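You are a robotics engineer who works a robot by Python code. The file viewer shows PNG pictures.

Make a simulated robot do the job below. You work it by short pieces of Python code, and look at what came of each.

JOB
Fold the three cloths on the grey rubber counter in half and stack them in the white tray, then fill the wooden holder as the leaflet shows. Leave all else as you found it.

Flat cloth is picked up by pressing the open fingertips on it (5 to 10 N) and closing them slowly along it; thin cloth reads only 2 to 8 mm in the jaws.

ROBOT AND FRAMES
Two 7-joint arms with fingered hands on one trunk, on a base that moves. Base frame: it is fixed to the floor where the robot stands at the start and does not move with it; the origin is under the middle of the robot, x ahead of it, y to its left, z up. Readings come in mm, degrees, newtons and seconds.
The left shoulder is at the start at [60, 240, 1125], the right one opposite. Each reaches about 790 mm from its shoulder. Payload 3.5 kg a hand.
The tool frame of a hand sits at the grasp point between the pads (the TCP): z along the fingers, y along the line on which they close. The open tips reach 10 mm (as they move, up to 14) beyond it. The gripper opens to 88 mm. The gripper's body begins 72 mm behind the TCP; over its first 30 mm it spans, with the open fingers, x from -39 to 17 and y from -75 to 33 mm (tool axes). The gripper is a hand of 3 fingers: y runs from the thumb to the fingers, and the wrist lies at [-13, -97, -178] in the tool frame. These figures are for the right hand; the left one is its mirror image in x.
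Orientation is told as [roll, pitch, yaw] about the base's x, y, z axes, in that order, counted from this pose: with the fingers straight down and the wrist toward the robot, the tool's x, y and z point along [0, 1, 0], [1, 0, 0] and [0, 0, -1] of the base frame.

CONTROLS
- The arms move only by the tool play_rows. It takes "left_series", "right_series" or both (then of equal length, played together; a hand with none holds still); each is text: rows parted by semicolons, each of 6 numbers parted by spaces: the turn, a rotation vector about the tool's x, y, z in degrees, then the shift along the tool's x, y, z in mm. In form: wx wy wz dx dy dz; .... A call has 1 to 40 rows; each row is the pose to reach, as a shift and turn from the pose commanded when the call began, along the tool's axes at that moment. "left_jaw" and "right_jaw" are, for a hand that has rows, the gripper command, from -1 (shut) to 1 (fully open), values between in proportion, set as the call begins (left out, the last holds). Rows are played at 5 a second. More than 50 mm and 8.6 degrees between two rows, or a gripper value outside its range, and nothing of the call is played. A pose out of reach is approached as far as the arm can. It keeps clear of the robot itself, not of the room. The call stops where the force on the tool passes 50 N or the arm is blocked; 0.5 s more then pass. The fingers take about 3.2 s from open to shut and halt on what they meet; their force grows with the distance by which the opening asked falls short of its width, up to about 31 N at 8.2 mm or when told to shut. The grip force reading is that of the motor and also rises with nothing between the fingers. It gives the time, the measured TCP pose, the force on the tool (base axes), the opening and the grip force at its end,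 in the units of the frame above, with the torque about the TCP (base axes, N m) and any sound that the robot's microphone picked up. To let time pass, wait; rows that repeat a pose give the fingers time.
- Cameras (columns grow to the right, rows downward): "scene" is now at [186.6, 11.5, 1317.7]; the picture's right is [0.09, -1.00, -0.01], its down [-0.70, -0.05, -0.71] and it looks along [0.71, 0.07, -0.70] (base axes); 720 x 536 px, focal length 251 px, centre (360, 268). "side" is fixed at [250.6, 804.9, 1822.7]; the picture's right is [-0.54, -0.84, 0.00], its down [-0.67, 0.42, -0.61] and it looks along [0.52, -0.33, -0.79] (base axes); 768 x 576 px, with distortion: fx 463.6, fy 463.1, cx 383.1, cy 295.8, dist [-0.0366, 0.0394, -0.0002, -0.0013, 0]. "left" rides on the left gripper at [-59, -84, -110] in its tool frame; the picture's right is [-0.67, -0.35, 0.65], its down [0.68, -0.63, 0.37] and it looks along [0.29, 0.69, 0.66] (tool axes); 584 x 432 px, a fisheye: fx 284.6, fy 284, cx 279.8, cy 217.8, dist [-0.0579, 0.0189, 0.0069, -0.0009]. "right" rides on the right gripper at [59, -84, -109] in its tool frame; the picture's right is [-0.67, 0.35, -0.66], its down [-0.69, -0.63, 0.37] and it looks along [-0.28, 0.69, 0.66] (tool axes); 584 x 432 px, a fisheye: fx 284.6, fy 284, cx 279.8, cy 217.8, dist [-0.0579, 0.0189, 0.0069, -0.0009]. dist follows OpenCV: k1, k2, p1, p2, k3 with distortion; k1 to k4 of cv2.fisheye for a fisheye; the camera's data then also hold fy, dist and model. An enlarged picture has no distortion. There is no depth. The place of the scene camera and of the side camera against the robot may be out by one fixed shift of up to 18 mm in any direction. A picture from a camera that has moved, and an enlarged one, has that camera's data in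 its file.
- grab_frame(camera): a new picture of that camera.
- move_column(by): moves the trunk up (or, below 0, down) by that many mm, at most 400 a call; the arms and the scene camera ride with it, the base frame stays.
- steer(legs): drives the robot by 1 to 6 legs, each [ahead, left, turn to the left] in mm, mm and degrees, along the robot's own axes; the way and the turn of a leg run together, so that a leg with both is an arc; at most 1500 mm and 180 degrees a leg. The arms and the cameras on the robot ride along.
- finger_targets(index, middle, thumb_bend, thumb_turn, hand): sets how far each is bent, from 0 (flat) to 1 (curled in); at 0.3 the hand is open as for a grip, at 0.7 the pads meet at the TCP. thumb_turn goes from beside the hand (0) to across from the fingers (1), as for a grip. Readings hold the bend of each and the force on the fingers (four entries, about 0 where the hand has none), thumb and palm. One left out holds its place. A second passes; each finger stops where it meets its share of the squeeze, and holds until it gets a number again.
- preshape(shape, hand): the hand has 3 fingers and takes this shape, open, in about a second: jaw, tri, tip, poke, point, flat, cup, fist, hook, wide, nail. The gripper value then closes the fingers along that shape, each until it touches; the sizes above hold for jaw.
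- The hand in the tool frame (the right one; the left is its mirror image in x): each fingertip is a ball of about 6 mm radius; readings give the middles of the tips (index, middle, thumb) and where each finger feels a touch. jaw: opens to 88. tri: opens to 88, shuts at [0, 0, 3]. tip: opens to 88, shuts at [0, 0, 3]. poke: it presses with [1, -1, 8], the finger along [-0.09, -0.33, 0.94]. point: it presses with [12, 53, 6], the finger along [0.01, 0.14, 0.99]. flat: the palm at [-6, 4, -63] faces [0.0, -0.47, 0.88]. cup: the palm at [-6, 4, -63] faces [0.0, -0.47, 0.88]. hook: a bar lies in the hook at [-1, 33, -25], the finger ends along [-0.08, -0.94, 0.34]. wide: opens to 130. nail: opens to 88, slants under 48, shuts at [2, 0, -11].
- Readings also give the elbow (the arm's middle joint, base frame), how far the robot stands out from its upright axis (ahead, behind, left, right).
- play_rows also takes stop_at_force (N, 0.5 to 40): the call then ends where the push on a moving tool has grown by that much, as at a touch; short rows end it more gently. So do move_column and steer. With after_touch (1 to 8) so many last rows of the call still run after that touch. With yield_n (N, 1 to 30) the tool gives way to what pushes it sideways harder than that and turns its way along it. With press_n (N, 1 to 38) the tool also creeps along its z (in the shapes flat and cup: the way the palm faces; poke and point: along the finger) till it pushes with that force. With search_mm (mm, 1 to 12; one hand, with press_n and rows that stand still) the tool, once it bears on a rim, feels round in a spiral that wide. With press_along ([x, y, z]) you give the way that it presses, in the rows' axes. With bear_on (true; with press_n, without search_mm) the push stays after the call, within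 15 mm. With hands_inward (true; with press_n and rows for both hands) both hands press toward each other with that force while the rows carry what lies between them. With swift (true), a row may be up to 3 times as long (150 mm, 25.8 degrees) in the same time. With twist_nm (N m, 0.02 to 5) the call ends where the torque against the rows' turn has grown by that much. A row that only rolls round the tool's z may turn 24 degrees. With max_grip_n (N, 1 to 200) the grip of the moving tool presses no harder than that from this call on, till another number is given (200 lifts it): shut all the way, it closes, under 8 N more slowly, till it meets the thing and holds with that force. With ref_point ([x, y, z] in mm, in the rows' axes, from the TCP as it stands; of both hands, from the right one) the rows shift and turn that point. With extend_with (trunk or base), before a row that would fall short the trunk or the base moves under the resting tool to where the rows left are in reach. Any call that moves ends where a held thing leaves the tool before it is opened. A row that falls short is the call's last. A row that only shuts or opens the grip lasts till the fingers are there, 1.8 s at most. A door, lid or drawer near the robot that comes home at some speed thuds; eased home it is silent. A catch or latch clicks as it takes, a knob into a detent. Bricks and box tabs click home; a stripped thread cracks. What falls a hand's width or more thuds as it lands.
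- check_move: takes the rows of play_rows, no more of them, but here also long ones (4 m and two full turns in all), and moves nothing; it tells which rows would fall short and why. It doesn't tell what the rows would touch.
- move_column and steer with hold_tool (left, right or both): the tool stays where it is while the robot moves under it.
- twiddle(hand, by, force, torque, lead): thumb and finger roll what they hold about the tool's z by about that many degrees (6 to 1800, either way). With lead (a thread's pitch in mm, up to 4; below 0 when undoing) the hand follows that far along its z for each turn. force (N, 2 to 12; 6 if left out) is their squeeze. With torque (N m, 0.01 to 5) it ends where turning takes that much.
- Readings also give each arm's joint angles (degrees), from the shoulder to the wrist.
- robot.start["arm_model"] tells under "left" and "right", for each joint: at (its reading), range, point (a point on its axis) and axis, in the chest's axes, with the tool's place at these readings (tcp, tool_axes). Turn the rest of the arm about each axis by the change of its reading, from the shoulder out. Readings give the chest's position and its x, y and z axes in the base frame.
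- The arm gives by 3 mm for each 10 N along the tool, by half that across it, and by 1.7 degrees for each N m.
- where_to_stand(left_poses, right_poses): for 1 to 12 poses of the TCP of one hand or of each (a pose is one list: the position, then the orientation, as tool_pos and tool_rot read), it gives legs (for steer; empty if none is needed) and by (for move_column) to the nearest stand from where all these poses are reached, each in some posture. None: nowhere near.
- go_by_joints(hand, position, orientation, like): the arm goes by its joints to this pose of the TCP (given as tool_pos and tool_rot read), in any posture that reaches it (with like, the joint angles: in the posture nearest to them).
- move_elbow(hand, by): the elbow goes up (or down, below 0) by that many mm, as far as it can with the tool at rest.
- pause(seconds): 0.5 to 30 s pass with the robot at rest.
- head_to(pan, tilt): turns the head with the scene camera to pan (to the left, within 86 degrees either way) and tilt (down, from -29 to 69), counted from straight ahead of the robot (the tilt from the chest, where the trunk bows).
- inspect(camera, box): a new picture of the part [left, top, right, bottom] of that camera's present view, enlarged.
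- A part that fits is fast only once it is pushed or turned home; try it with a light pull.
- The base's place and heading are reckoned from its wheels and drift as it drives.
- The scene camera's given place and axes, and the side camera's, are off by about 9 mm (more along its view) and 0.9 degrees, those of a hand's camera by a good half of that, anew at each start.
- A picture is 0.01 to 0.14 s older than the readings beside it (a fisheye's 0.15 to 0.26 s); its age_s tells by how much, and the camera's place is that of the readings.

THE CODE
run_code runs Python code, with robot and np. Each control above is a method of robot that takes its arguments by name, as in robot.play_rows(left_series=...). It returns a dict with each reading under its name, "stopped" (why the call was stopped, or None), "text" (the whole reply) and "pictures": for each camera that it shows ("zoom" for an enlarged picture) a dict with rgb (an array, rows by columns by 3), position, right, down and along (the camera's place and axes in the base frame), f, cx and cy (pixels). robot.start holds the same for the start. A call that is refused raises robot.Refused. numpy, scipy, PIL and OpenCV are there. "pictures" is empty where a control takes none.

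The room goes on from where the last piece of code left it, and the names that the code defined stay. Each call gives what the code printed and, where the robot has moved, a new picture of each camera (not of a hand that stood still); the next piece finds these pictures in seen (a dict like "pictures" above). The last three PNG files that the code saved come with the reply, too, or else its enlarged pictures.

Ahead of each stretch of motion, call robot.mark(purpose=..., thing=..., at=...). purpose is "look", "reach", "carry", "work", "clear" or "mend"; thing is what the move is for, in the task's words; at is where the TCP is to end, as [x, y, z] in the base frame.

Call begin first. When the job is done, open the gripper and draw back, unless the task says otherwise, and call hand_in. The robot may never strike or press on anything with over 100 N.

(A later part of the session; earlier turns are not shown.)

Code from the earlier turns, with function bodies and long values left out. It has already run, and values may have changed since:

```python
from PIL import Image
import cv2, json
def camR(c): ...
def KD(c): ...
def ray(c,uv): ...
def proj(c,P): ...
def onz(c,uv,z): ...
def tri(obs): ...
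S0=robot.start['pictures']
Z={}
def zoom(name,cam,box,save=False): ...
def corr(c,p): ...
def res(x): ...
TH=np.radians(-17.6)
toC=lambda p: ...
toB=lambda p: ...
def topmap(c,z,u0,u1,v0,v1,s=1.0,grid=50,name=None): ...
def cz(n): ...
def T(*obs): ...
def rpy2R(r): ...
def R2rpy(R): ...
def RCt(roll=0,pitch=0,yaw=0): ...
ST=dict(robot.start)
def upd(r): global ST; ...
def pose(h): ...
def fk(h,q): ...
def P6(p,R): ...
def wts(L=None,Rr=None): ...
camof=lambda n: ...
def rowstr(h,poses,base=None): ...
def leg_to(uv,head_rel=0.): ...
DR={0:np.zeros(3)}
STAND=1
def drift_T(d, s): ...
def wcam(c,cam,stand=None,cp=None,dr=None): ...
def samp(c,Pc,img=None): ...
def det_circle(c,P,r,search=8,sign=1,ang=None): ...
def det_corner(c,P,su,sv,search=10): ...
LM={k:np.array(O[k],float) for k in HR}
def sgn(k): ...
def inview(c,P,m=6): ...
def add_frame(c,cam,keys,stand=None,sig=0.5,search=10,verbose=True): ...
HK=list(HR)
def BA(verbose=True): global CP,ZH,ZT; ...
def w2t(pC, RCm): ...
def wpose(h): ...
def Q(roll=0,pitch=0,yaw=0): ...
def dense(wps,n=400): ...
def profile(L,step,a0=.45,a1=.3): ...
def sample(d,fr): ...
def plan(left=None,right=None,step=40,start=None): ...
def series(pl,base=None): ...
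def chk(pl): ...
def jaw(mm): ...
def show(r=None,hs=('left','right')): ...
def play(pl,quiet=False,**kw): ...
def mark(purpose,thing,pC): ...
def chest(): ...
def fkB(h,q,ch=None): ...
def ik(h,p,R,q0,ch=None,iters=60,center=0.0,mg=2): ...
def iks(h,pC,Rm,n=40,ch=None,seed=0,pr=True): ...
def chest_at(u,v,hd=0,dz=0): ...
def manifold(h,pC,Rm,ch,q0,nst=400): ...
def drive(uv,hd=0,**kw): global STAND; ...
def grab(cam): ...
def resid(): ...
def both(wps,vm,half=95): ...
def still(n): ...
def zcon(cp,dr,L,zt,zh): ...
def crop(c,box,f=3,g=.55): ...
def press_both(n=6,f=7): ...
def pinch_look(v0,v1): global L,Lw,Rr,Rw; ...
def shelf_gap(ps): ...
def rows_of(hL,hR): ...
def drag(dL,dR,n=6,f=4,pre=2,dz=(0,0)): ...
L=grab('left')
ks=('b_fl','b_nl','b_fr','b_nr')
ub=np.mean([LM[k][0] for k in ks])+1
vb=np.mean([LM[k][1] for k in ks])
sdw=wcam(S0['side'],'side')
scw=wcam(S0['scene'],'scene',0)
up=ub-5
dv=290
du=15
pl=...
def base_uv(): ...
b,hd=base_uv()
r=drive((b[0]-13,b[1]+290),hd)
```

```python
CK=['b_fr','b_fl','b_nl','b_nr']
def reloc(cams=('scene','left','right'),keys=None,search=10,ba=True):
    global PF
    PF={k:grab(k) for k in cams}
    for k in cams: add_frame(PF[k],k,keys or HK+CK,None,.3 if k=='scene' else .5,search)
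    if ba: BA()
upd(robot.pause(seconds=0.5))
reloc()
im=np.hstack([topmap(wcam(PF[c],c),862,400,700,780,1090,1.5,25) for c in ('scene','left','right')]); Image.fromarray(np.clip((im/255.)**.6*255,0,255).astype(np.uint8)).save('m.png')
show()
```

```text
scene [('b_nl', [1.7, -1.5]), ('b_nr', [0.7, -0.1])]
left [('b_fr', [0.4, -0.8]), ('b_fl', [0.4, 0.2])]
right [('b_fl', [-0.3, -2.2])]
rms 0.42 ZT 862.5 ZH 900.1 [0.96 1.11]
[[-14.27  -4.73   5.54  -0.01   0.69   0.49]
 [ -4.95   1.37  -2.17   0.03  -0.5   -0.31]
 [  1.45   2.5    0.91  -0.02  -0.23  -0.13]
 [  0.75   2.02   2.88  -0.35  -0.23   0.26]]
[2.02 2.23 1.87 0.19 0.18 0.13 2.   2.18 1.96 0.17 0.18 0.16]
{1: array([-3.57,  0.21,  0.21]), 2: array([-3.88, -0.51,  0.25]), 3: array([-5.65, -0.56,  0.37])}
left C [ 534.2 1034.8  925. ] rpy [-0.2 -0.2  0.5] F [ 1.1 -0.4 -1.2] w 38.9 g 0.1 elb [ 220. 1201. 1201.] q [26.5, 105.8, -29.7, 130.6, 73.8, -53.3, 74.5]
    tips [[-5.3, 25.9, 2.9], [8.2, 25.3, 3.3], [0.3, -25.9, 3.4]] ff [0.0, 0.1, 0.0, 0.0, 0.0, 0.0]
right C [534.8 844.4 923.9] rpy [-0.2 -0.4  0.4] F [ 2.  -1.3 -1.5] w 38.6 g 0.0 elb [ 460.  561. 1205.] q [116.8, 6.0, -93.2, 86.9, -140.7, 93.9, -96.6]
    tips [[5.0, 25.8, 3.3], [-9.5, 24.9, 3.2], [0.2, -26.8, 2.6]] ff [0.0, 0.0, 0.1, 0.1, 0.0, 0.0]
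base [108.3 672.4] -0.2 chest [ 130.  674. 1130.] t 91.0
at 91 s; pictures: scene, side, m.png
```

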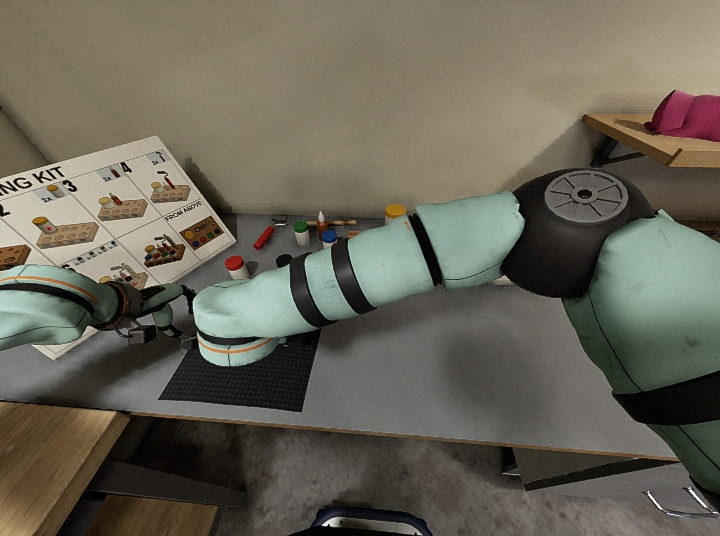

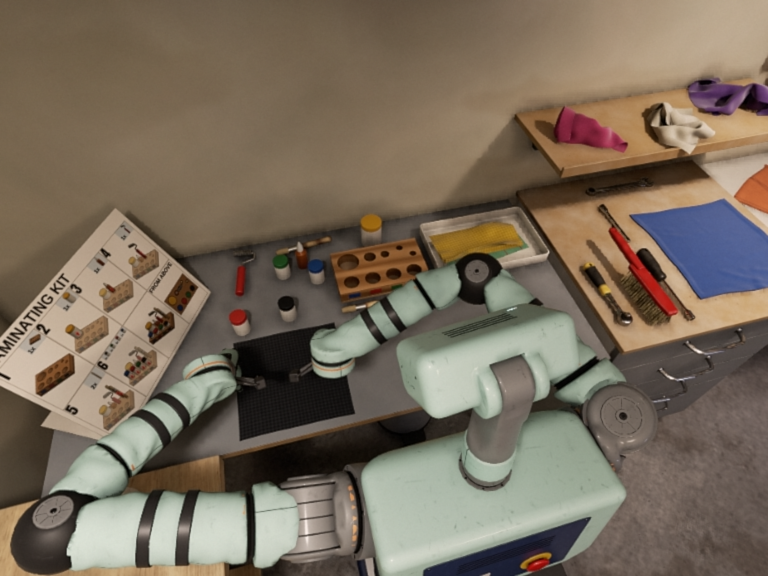

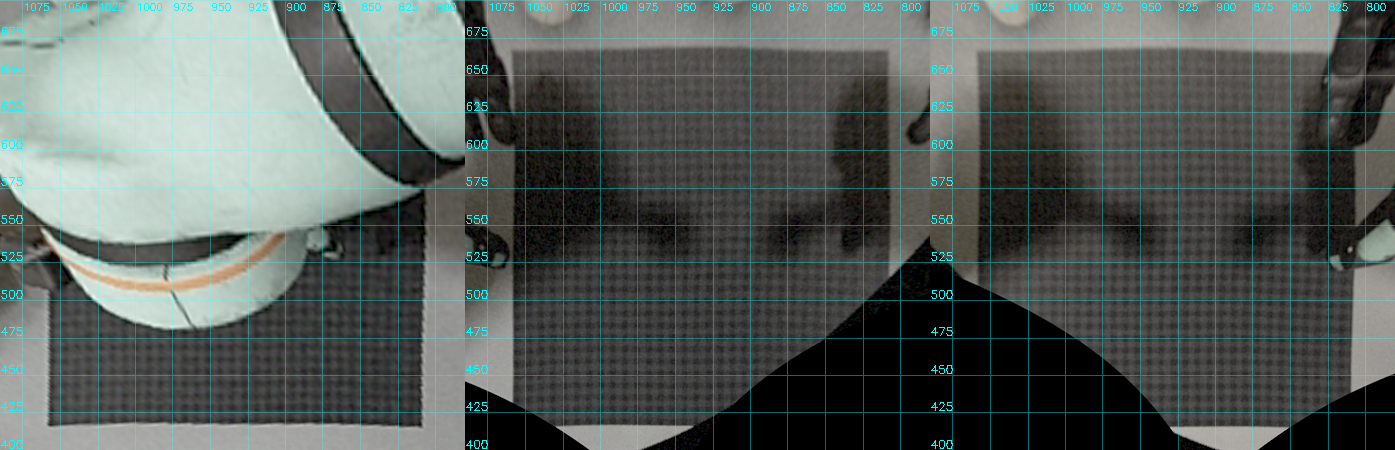

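```python
up=536.; vb=933.
pl=plan(**both([(up,875,0.5)],vb),step=18); r=chk(pl)
if 'every row' in r['text']:
    mark('reach','black cloth',(up,vb,870))
    r=play(pl,quiet=True)
    r=press_both(5)
    if min(ST['left_wrist_force'][2],ST['right_wrist_force'][2])<4: r=press_both(3)
    if min(ST['left_wrist_force'][2],ST['right_wrist_force'][2])>4:
        mark('work','black cloth',(up,vb,870))
        r=upd(robot.play_rows(left_series=still(5),right_series=still(5),press_n=7,left_jaw=-1,right_jaw=-1)); show(r)
        pinch_look(770,1100)
```

```text
CHECK 4 rows: every row is in reach
stopped: None ["left joints allow a turn about the tool's z of: [20.0, -60.0]", "right joints allow a turn about the tool's z of: [10.0, -70.0]"]
left C [ 536.2 1027.6  870.3] rpy [-0.   0.1  0.1] F [-0.1  0.7  8. ] w 39.2 g 0.1 elb [ 233. 1208. 1142.] q [24.3, 94.8, -33.1, 128.1, 63.5, -57.2, 76.7]
    tips [[-4.6, 25.3, 3.2], [8.2, 25.3, 3.3], [0.3, -25.9, 3.4]] ff [0.1, 0.1, 0.0, 0.0, 0.0, 0.0]
right C [535.7 838.2 870.5] rpy [0.2 0.1 0.1] F [1.7 0.7 7.6] w 39.4 g 0.1 elb [ 465.  563. 1171.] q [111.2, 3.6, -97.6, 85.3, -144.3, 90.0, -92.0]
    tips [[5.0, 25.8, 3.3], [-9.0, 25.6, 2.7], [0.2, -26.8, 2.6]] ff [0.1, 0.0, 0.0, 0.0, 0.0, 0.0]
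base [108.3 672.4] -0.2 chest [ 128.  673. 1131.] t 93.7
stopped: None ["left joints allow a turn about the tool's z of: [20.0, -60.0]", "right joints allow a turn about the tool's z of: [10.0, -70.0]"]
left C [ 535.6 1028.2  868.3] rpy [-0.   0.4  0.1] F [ 0.7  0.7 -0.2] w 0.0 g 30.8 elb [ 232. 1208. 1143.] q [24.0, 95.0, -33.1, 128.1, 63.4, -56.9, 76.7]
    tips [[-4.7, -0.5, 1.0], [7.9, -9.3, -0.8], [1.7, 13.7, -3.0]] ff [0.0, 0.1, 0.0, 0.1, 0.0, 0.0]
right C [537.5 837.5 869.2] rpy [-0.1  0.2 -0.1] F [ 4.9 -4.8  7.3] w 0.0 g 31.2 elb [ 463.  563. 1171.] q [111.3, 3.4, -97.7, 84.8, -143.9, 90.1, -92.2]
    tips [[3.9, -5.4, -0.5], [-8.9, 13.2, 1.6], [-3.2, 11.2, -2.1]] ff [0.0, 0.1, 0.1, 0.1, 0.0, 0.0]
base [108.3 672.4] -0.2 chest [ 130.  673. 1131.] t 99.7
at 100 s; pictures: scene, right, left, side, m.png
```

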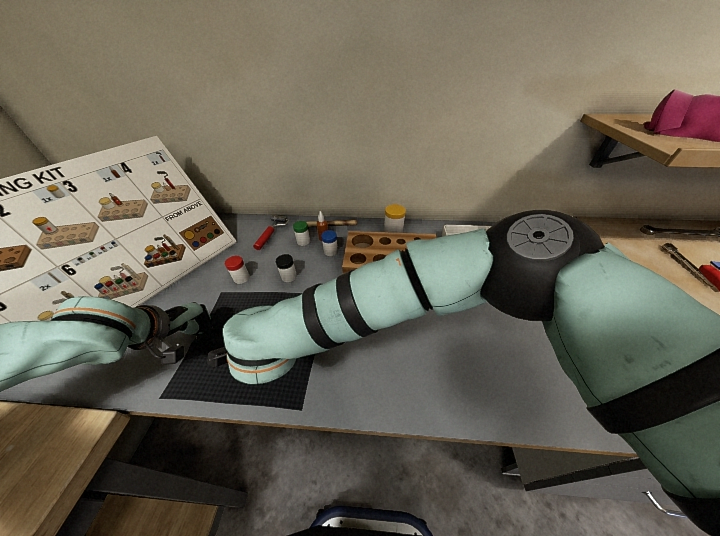

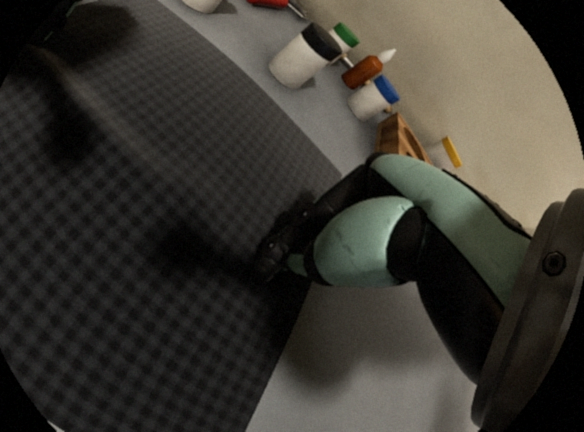

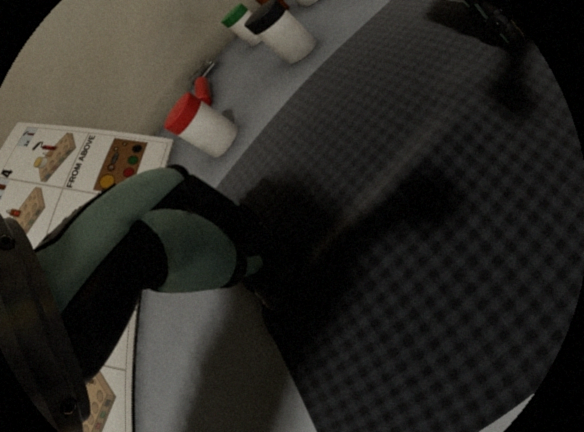

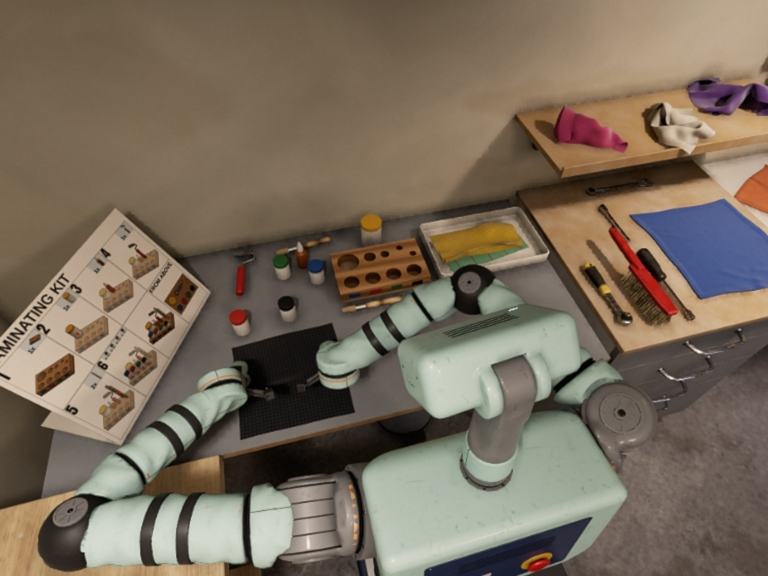

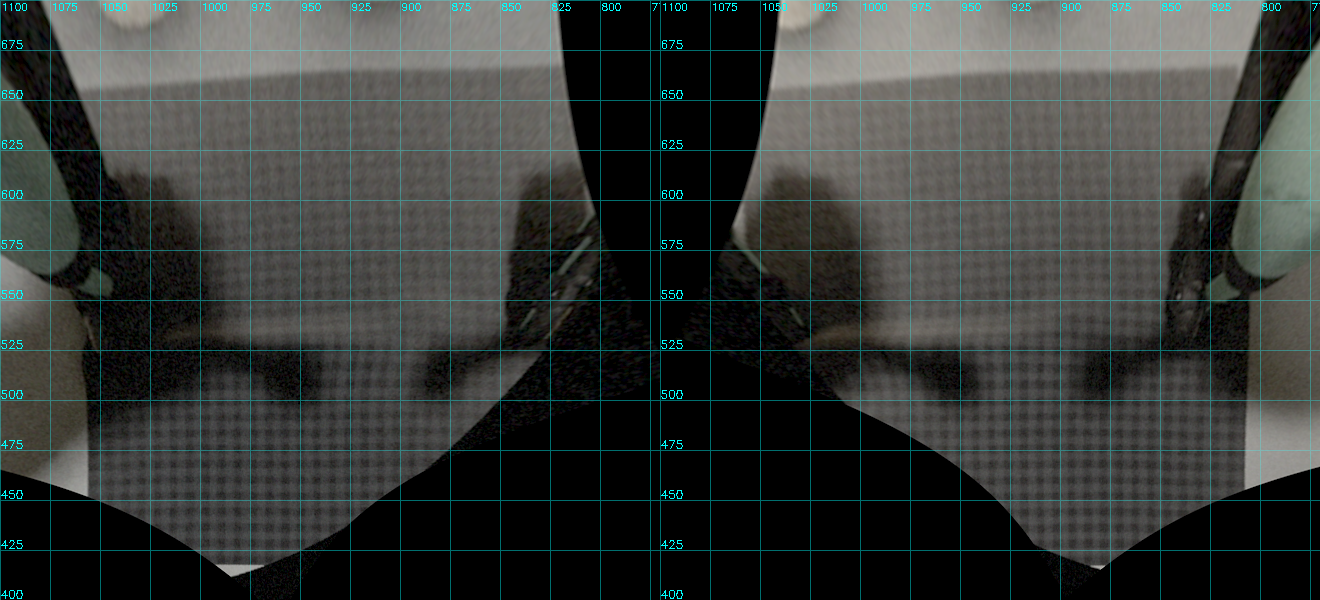

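```python
up=536.
mark('mend','black cloth',(up,vb,870))
pl={'left':[(np.array([up,vb+95,878.]),Q(0,0.5,0))]*4,'right':[(np.array([up,vb-95,878.]),Q(0,0.5,0))]*4}
r=play(pl,left_jaw=jaw(54),right_jaw=jaw(54))
if min(ST['left_width'],ST['right_width'])<48: r=upd(robot.play_rows(left_series=still(2),right_series=still(2))); show(r)
pinch_look(770,1100)
```

```text
stopped: None ["left joints allow a turn about the tool's z of: [20.0, -60.0]", "right joints allow a turn about the tool's z of: [10.0, -70.0]"]
left C [ 535.9 1027.9  878. ] rpy [0.  0.5 0.1] F [ 0.6  0.9 -1.5] w 52.1 g 0.1 elb [ 232. 1208. 1151.] q [24.9, 96.3, -32.5, 128.9, 65.5, -57.4, 76.6]
    tips [[-5.3, 32.9, 3.5], [9.9, 32.7, 3.2], [0.5, -34.1, 1.7]] ff [0.0, 0.0, 0.0, 0.0, 0.0, 0.0]
right C [533.7 838.8 875. ] rpy [ 0.   0.6 -0. ] F [ 2.4 -2.2 -1.8] w 55.4 g 0.1 elb [ 463.  563. 1176.] q [112.1, 3.9, -97.1, 85.9, -143.3, 90.5, -92.2]
    tips [[5.3, 31.3, 3.3], [-10.7, 32.2, 2.4], [-0.9, -33.5, 2.8]] ff [0.0, 0.1, 0.1, 0.0, 0.0, 0.1]
base [108.3 672.4] -0.2 chest [ 130.  674. 1130.] t 100.9
at 101 s; pictures: scene, right, left, side, m.png
```

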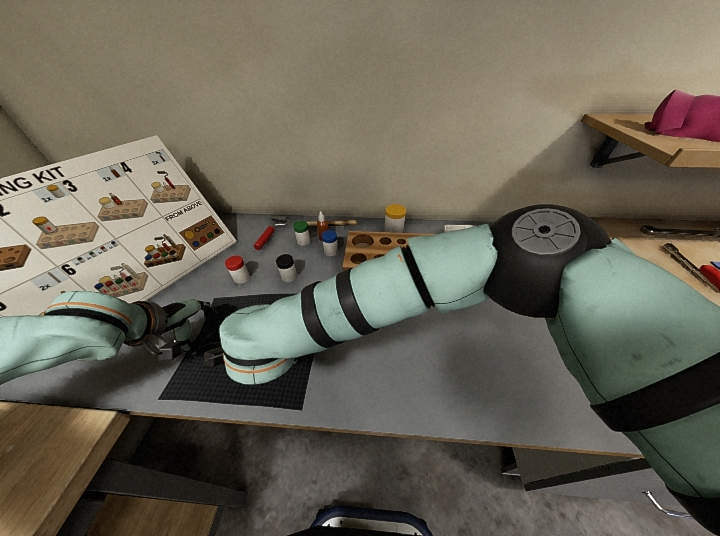

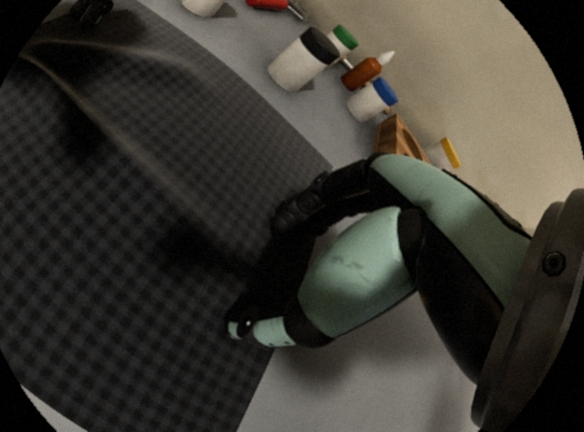

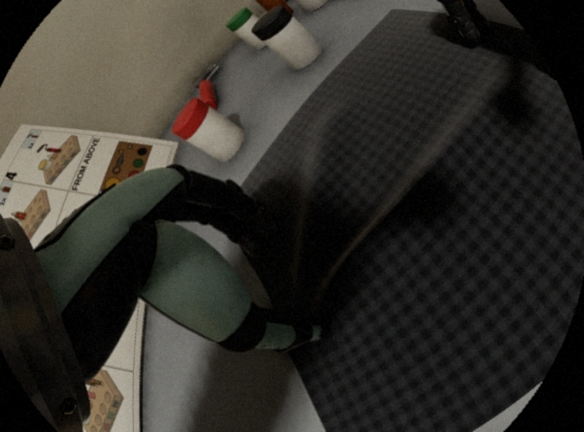

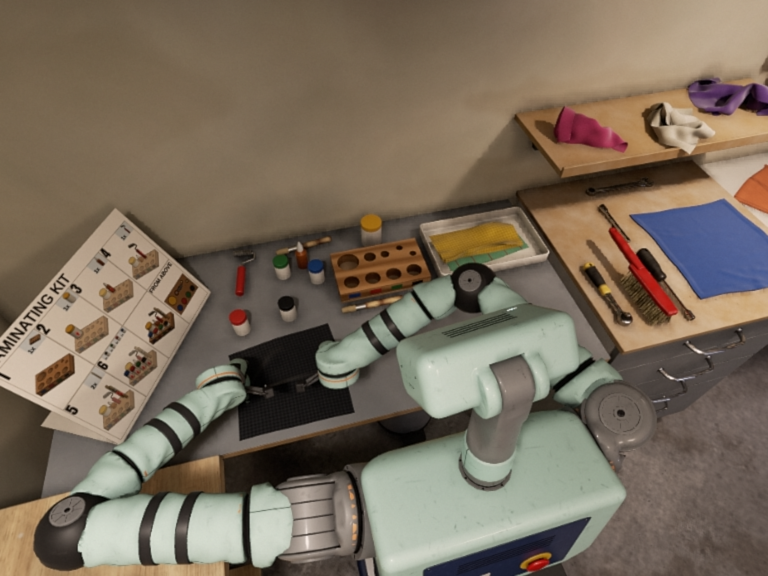

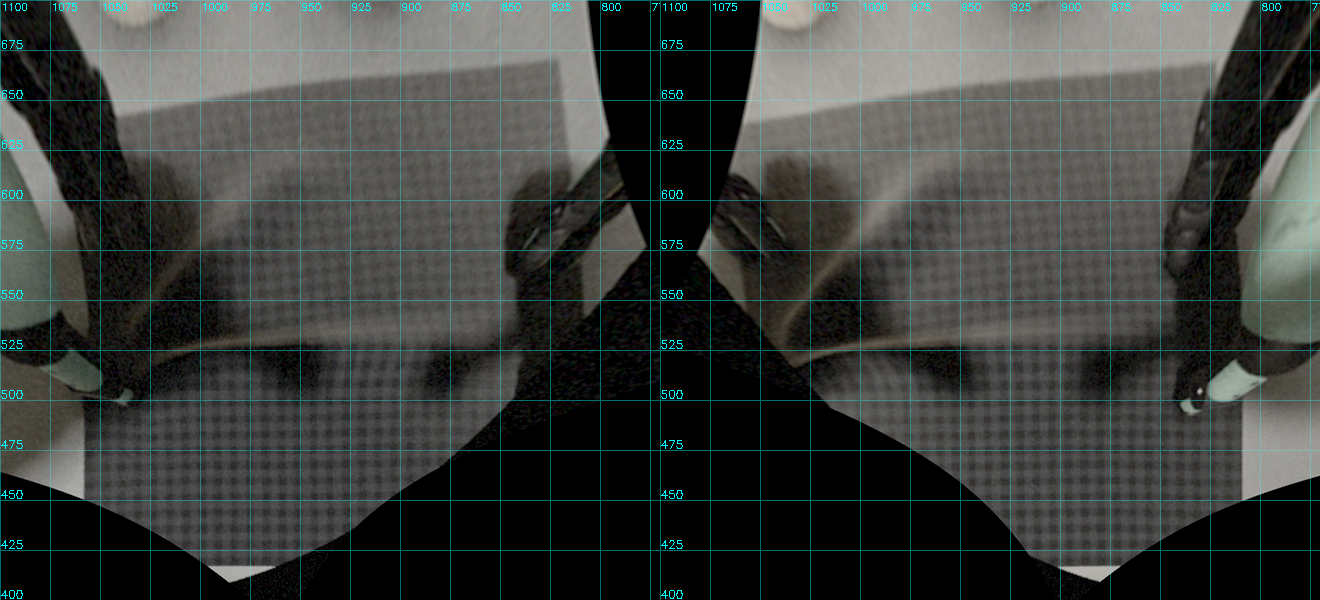

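```python
def bright(im,g=.45): return np.clip((im/255.)**g*255*1.15,0,255).astype(np.uint8)
zoom('a','left',[230,230,380,380]); zoom('b','right',[10,0,160,150]); zoom('c','side',[222,335,302,415])
ims=[bright(cv2.GaussianBlur(Z[k]['rgb'],(0,0),1.2)) for k in 'ab']
Image.fromarray(np.hstack(ims)).save('a.png'); Image.fromarray(bright(Z['c']['rgb'],.55)).save('c.png')
Image.fromarray(bright(cv2.resize(cv2.GaussianBlur(L['rgb'],(0,0),.8)[150:400,200:450],None,fx=3.5,fy=3.5,interpolation=cv2.INTER_CUBIC),.4)).save('h.png')
```

```text
at 101 s; pictures: a.png, c.png, h.png
```

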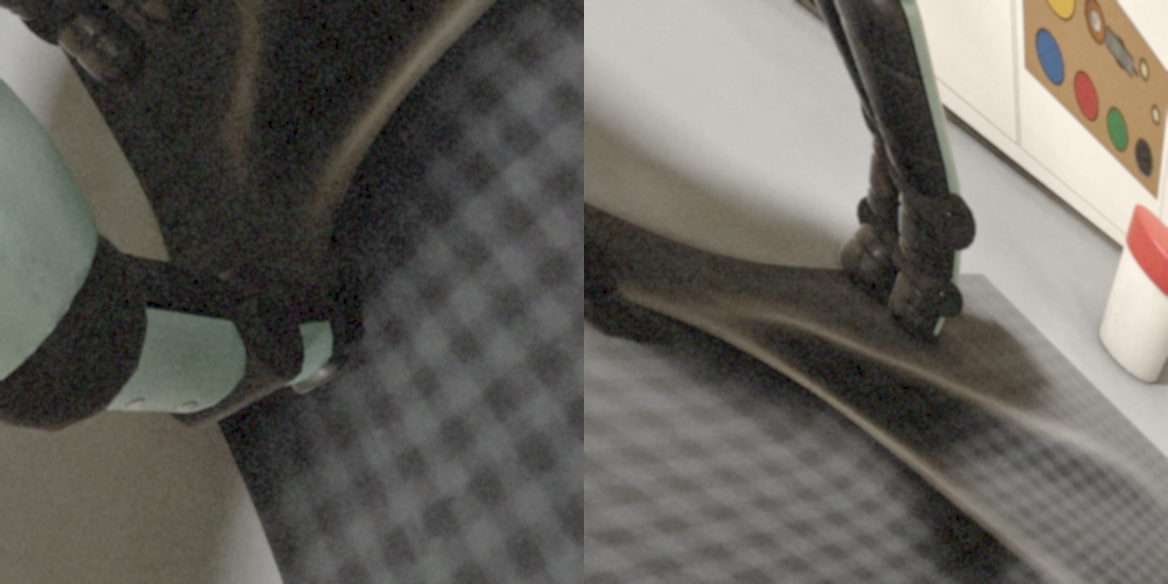

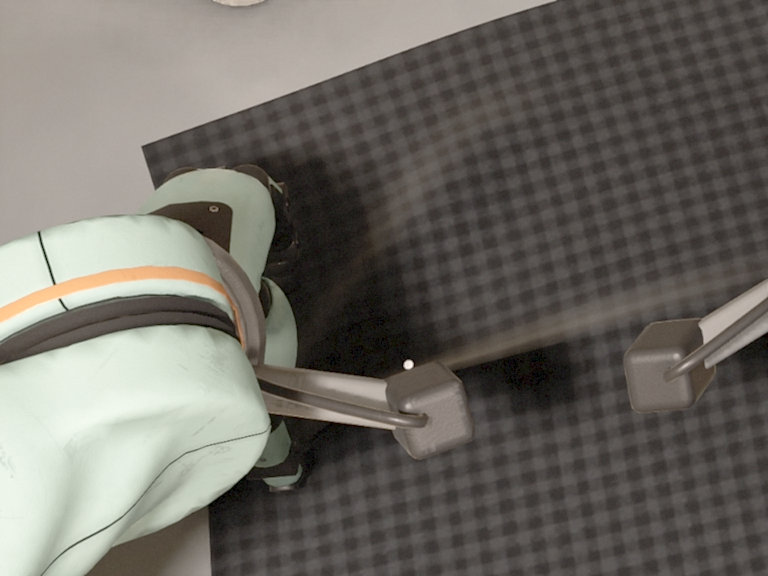

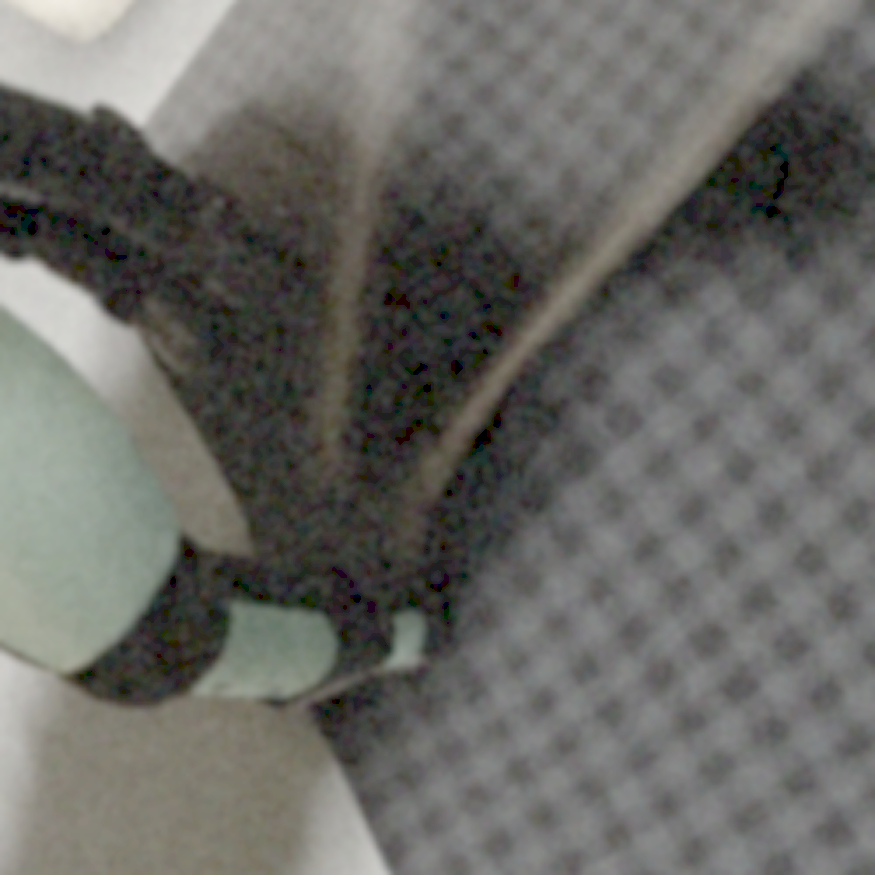

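```python
p,R=wpose('left')
pl={'left':[(p+[0,0,-5],R),(p+[0,0,-6],R),(p+[0,0,-6],R)]+[(p+np.array([30*(i+1)/6,-3*(i+1)/6,-6]),R) for i in range(6)]}
mark('mend','black cloth',p+[30,-3,-7])
r=play(pl,press_n=5)
pinch_look(770,1100)
```

```text
stopped: None ["left joints allow a turn about the tool's z of: [150.0, -70.0]"]
left C [ 565.8 1024.9  870.5] rpy [0.  0.2 0.1] F [-2.5 -0.5  4.3] w 53.7 g 0.0 elb [ 252. 1204. 1117.] q [30.1, 88.8, -34.7, 122.8, 67.4, -62.0, 72.8]
    tips [[-5.3, 32.9, 3.5], [9.4, 33.7, 2.7], [0.5, -34.1, 1.7]] ff [0.1, 0.1, 0.0, 0.0, 0.0, 0.0]
base [108.3 672.4] -0.2 chest [ 129.  673. 1131.] t 103.2
at 103 s; pictures: scene, left, side, m.png
```

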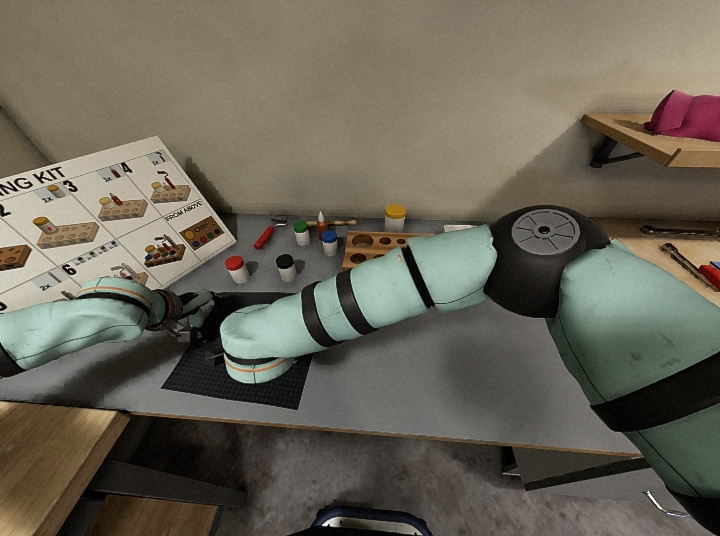

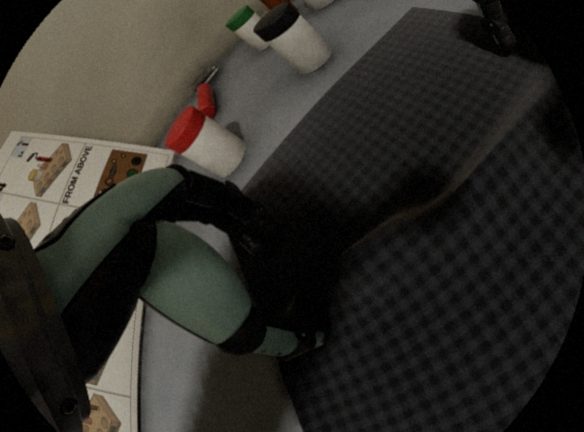

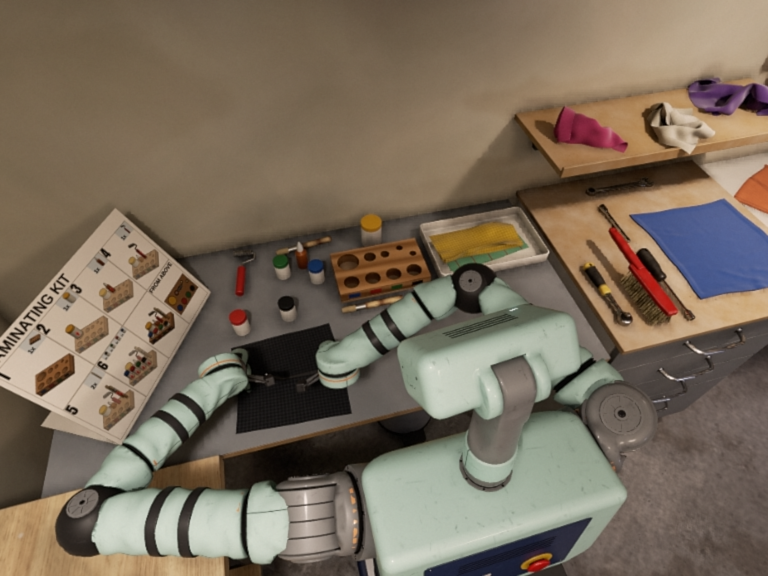

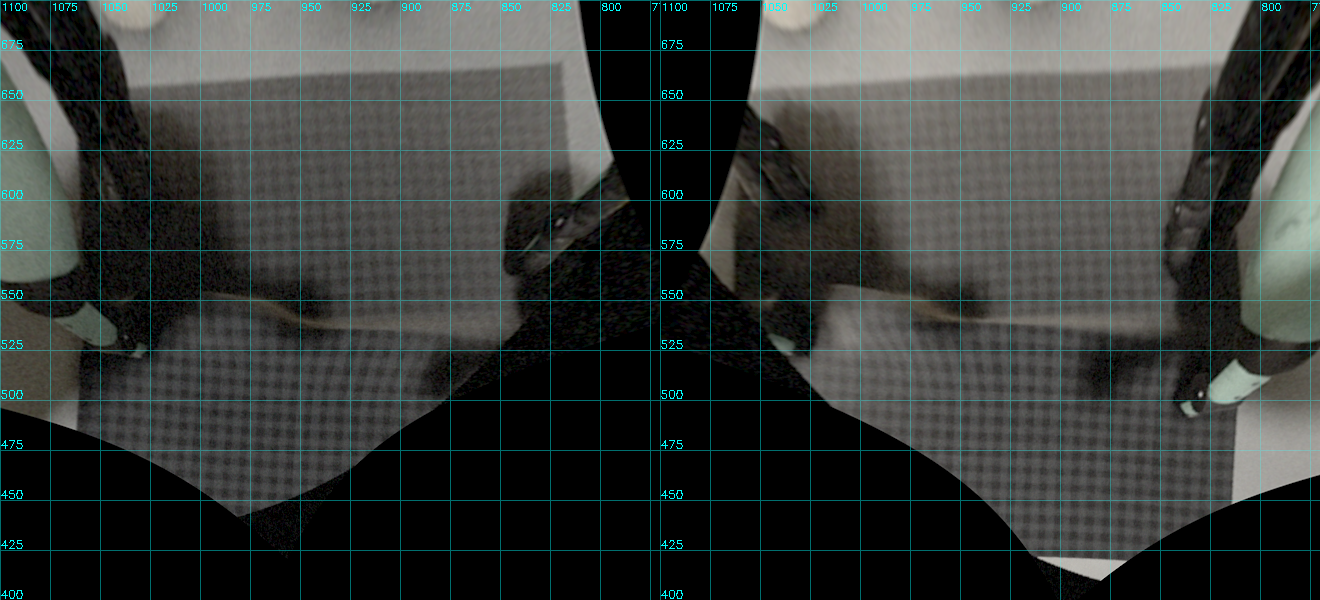

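```python
p,R=wpose('left')
pl={'left':[(np.array(x,float),Q(0,0.5,0)) for x in ((564,1025,876),(557,1026,878),(549,1027,877),(546,1027,874))],'right':[(np.array([535,839,z],float),Q(0,0.5,0)) for z in (875,875,875,874)]}
mark('mend','black cloth',(540,933,870))
r=play(pl,left_jaw=jaw(34),right_jaw=jaw(54))
r=press_both(4)
if min(ST['left_wrist_force'][2],ST['right_wrist_force'][2])<4: r=press_both(3)
if min(ST['left_wrist_force'][2],ST['right_wrist_force'][2])>4:
    mark('work','black cloth',(540,933,870))
    r=upd(robot.play_rows(left_series=still(4),right_series=still(4),press_n=7,left_jaw=-0.985,right_jaw=-0.985)); show(r)
pinch_look(770,1100)
```

```text
stopped: None ["left joints allow a turn about the tool's z of: [280.0, -60.0]", "right joints allow a turn about the tool's z of: [10.0, -70.0]"]
left C [ 546.1 1027.   871.8] rpy [-0.1  0.8  0.1] F [0.3 1.5 0.4] w 32.7 g 0.2 elb [ 239. 1207. 1136.] q [26.7, 93.1, -33.5, 126.6, 66.3, -59.3, 75.0]
    tips [[-4.5, 21.4, 2.8], [9.0, 21.8, 2.8], [-0.3, -22.9, 1.9]] ff [0.0, 0.1, 0.0, 0.0, 0.1, 0.0]
right C [535.4 839.4 874.1] rpy [ 0.1  0.6 -0. ] F [ 2.1 -1.9 -2. ] w 55.6 g 0.1 elb [ 463.  563. 1174.] q [111.9, 3.7, -97.2, 85.4, -143.3, 90.2, -92.4]
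    tips [[4.5, 33.0, 2.8], [-10.7, 32.2, 2.4], [-0.9, -33.5, 2.8]] ff [0.1, 0.0, 0.1, 0.0, 0.0, 0.1]
base [108.3 672.4] -0.2 chest [ 130.  674. 1130.] t 104.5
stopped: None ["left joints allow a turn about the tool's z of: [280.0, -60.0]", "right joints allow a turn about the tool's z of: [10.0, -70.0]"]
left C [ 546.2 1027.   870.5] rpy [-0.   0.3  0.1] F [0.9 0.7 7.5] w 34.6 g 0.1 elb [ 239. 1207. 1133.] q [26.3, 92.7, -33.6, 126.2, 65.3, -58.9, 75.0]
    tips [[-4.6, 21.4, 2.7], [8.9, 23.4, 3.1], [-0.2, -23.6, 1.5]] ff [0.0, 0.1, 0.1, 0.0, 0.0, 0.0]
right C [535.4 839.  870.1] rpy [ 0.1  0.  -0.1] F [ 2.1 -2.5  7.3] w 52.7 g 0.0 elb [ 463.  565. 1171.] q [111.5, 3.2, -97.8, 84.8, -143.9, 89.9, -91.8]
    tips [[4.5, 33.0, 2.8], [-8.5, 32.9, 2.6], [-0.3, -33.9, 1.9]] ff [0.0, 0.0, 0.0, 0.0, 0.0, 0.0]
base [108.3 672.4] -0.2 chest [ 128.  673. 1131.] t 105.8
stopped: None ["left joints allow a turn about the tool's z of: [280.0, -60.0]", "right joints allow a turn about the tool's z of: [10.0, -70.0]"]
left C [ 545.  1026.   870.8] rpy [-0.1  0.5  0.1] F [-2.9  1.7  6.9] w 3.8 g 31.0 elb [ 239. 1207. 1133.] q [26.5, 92.6, -33.6, 126.1, 65.8, -59.1, 74.8]
    tips [[-5.7, 17.2, 3.2], [6.9, 16.5, 3.3], [-0.5, 6.0, 1.2]] ff [0.0, 0.0, 0.1, 0.1, 0.0, 0.0]
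right C [534.7 837.5 869.6] rpy [ 0.3  0.6 -0. ] F [ 1.4 -7.3  8.5] w 12.2 g 30.7 elb [ 463.  563. 1170.] q [111.2, 3.5, -97.7, 84.8, -143.4, 89.5, -92.0]
    tips [[6.2, 13.0, 2.4], [-9.5, 14.7, 0.8], [-0.3, 8.1, -3.8]] ff [0.0, 0.0, 0.1, 0.1, 0.0, 0.1]
base [108.2 672.4] -0.2 chest [ 127.  672. 1131.] t 109.3
at 109 s; pictures: scene, right, left, side, m.png
```

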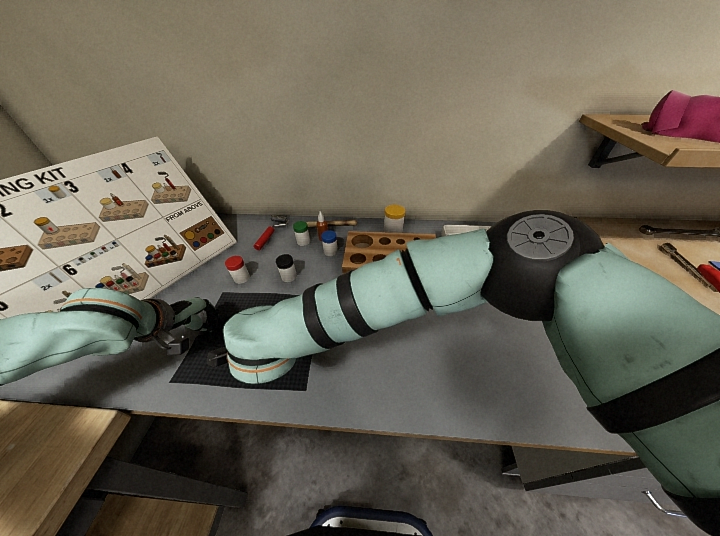

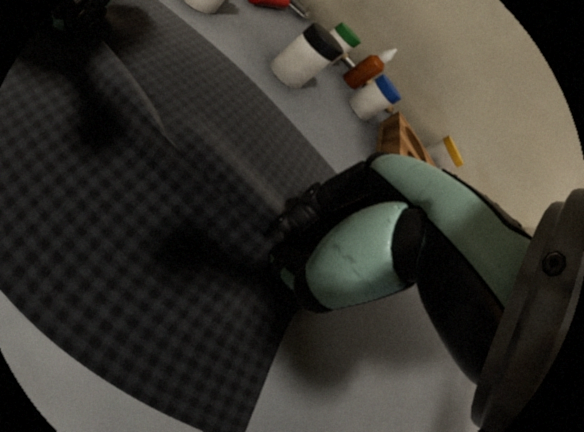

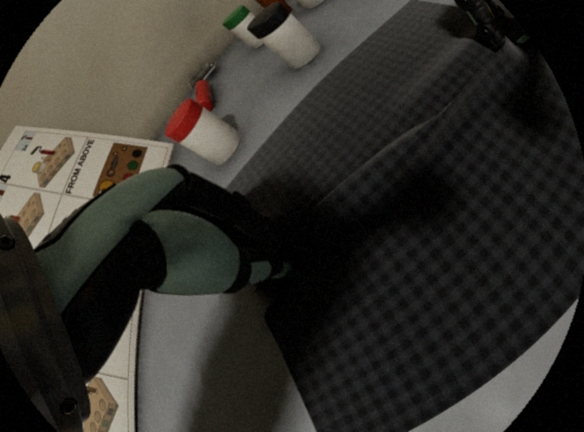

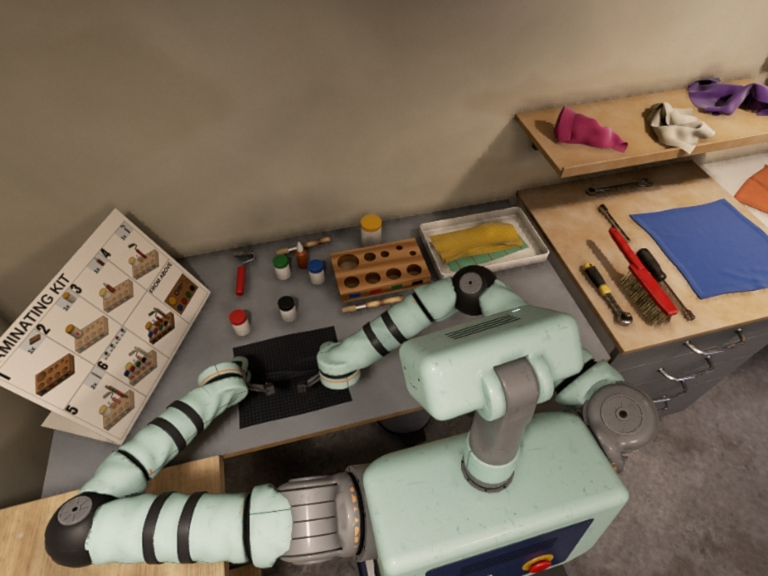

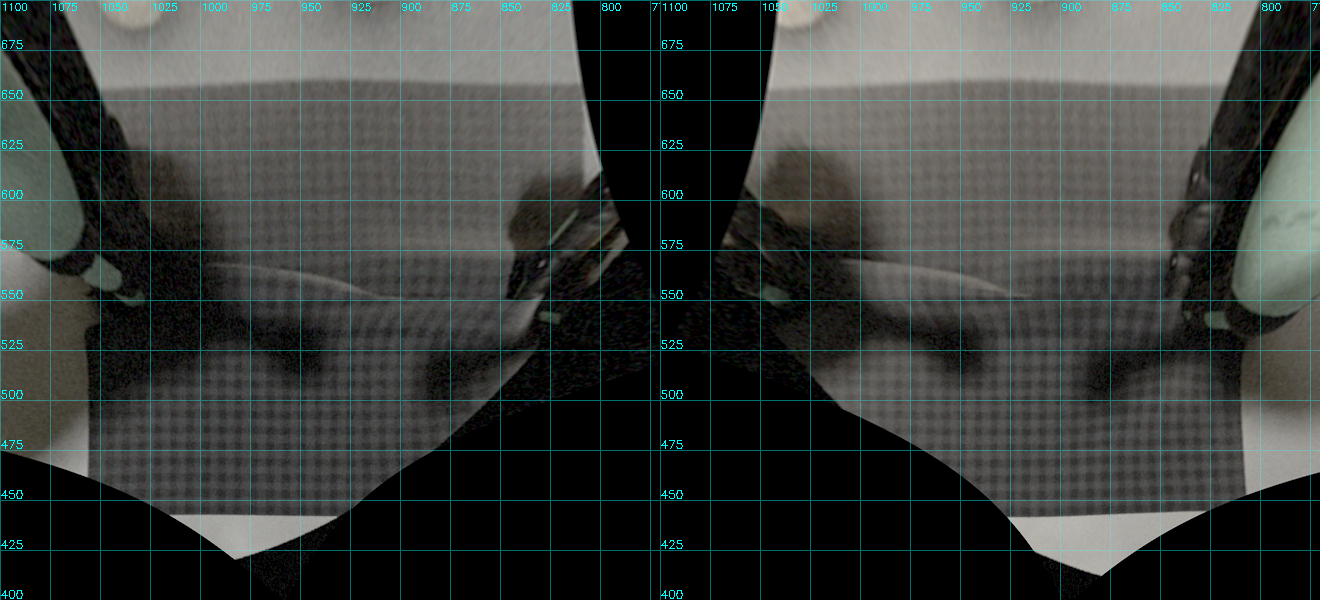

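```python
mark('work','black cloth',(555,930,1010))
pl=plan(left=[((545,1026,900),Q()),((548,1024,985),Q()),((555,1018,1010),Q())],right=[((538,837,900),Q()),((546,834,985),Q()),((555,828,1010),Q())],step=20)
r=chk(pl)
if 'every row' in r['text']:
    r=play(pl)
    zoom('a','scene',[140,260,340,410]); zoom('b','side',[215,310,375,430])
    L=grab('left');Rr=grab('right'); Lw=wcam(L,'left');Rw=wcam(Rr,'right')
    Image.fromarray(bright(Z['a']['rgb'],.6)).save('a.png'); Image.fromarray(bright(Z['b']['rgb'],.6)).save('b.png')
    Image.fromarray(np.hstack([crop(L,(250,0,584,400),2,.4),crop(Rr,(0,0,320,400),2,.45)])).save('h.png')
```

```text
CHECK 9 rows: every row is in reach
stopped: None ["left joints allow a turn about the tool's z of: [100.0, -60.0]", "right joints allow a turn about the tool's z of: [10.0, -60.0]"]
left C [ 556.6 1018.5 1006.7] rpy [ 0.3  0.4 -0.3] F [ 1.  -0.6  0.1] w 2.7 g 30.5 elb [ 234. 1199. 1200.] q [41.2, 103.2, -25.4, 126.9, 96.1, -70.7, 69.0]
    tips [[-5.5, 18.3, 4.3], [7.8, 15.0, 3.1], [-3.0, 6.9, -0.5]] ff [0.0, 0.1, 0.0, 0.0, 0.0, 0.0]
right C [ 555.5  830.9 1006.4] rpy [-0.3  0.2  0.1] F [ 2.1 -0.6 -2.2] w 10.0 g 30.5 elb [ 455.  538. 1256.] q [124.4, 13.2, -89.1, 86.6, -131.8, 95.2, -105.6]
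    tips [[6.6, 12.6, 2.9], [-10.3, 13.8, 0.9], [0.5, 9.1, -4.0]] ff [0.1, 0.0, 0.0, 0.0, 0.0, 0.0]
base [108.3 672.4] -0.2 chest [ 131.  674. 1130.] t 111.6
at 112 s; pictures: scene, right, left, side, a.png, b.png, h.png
```

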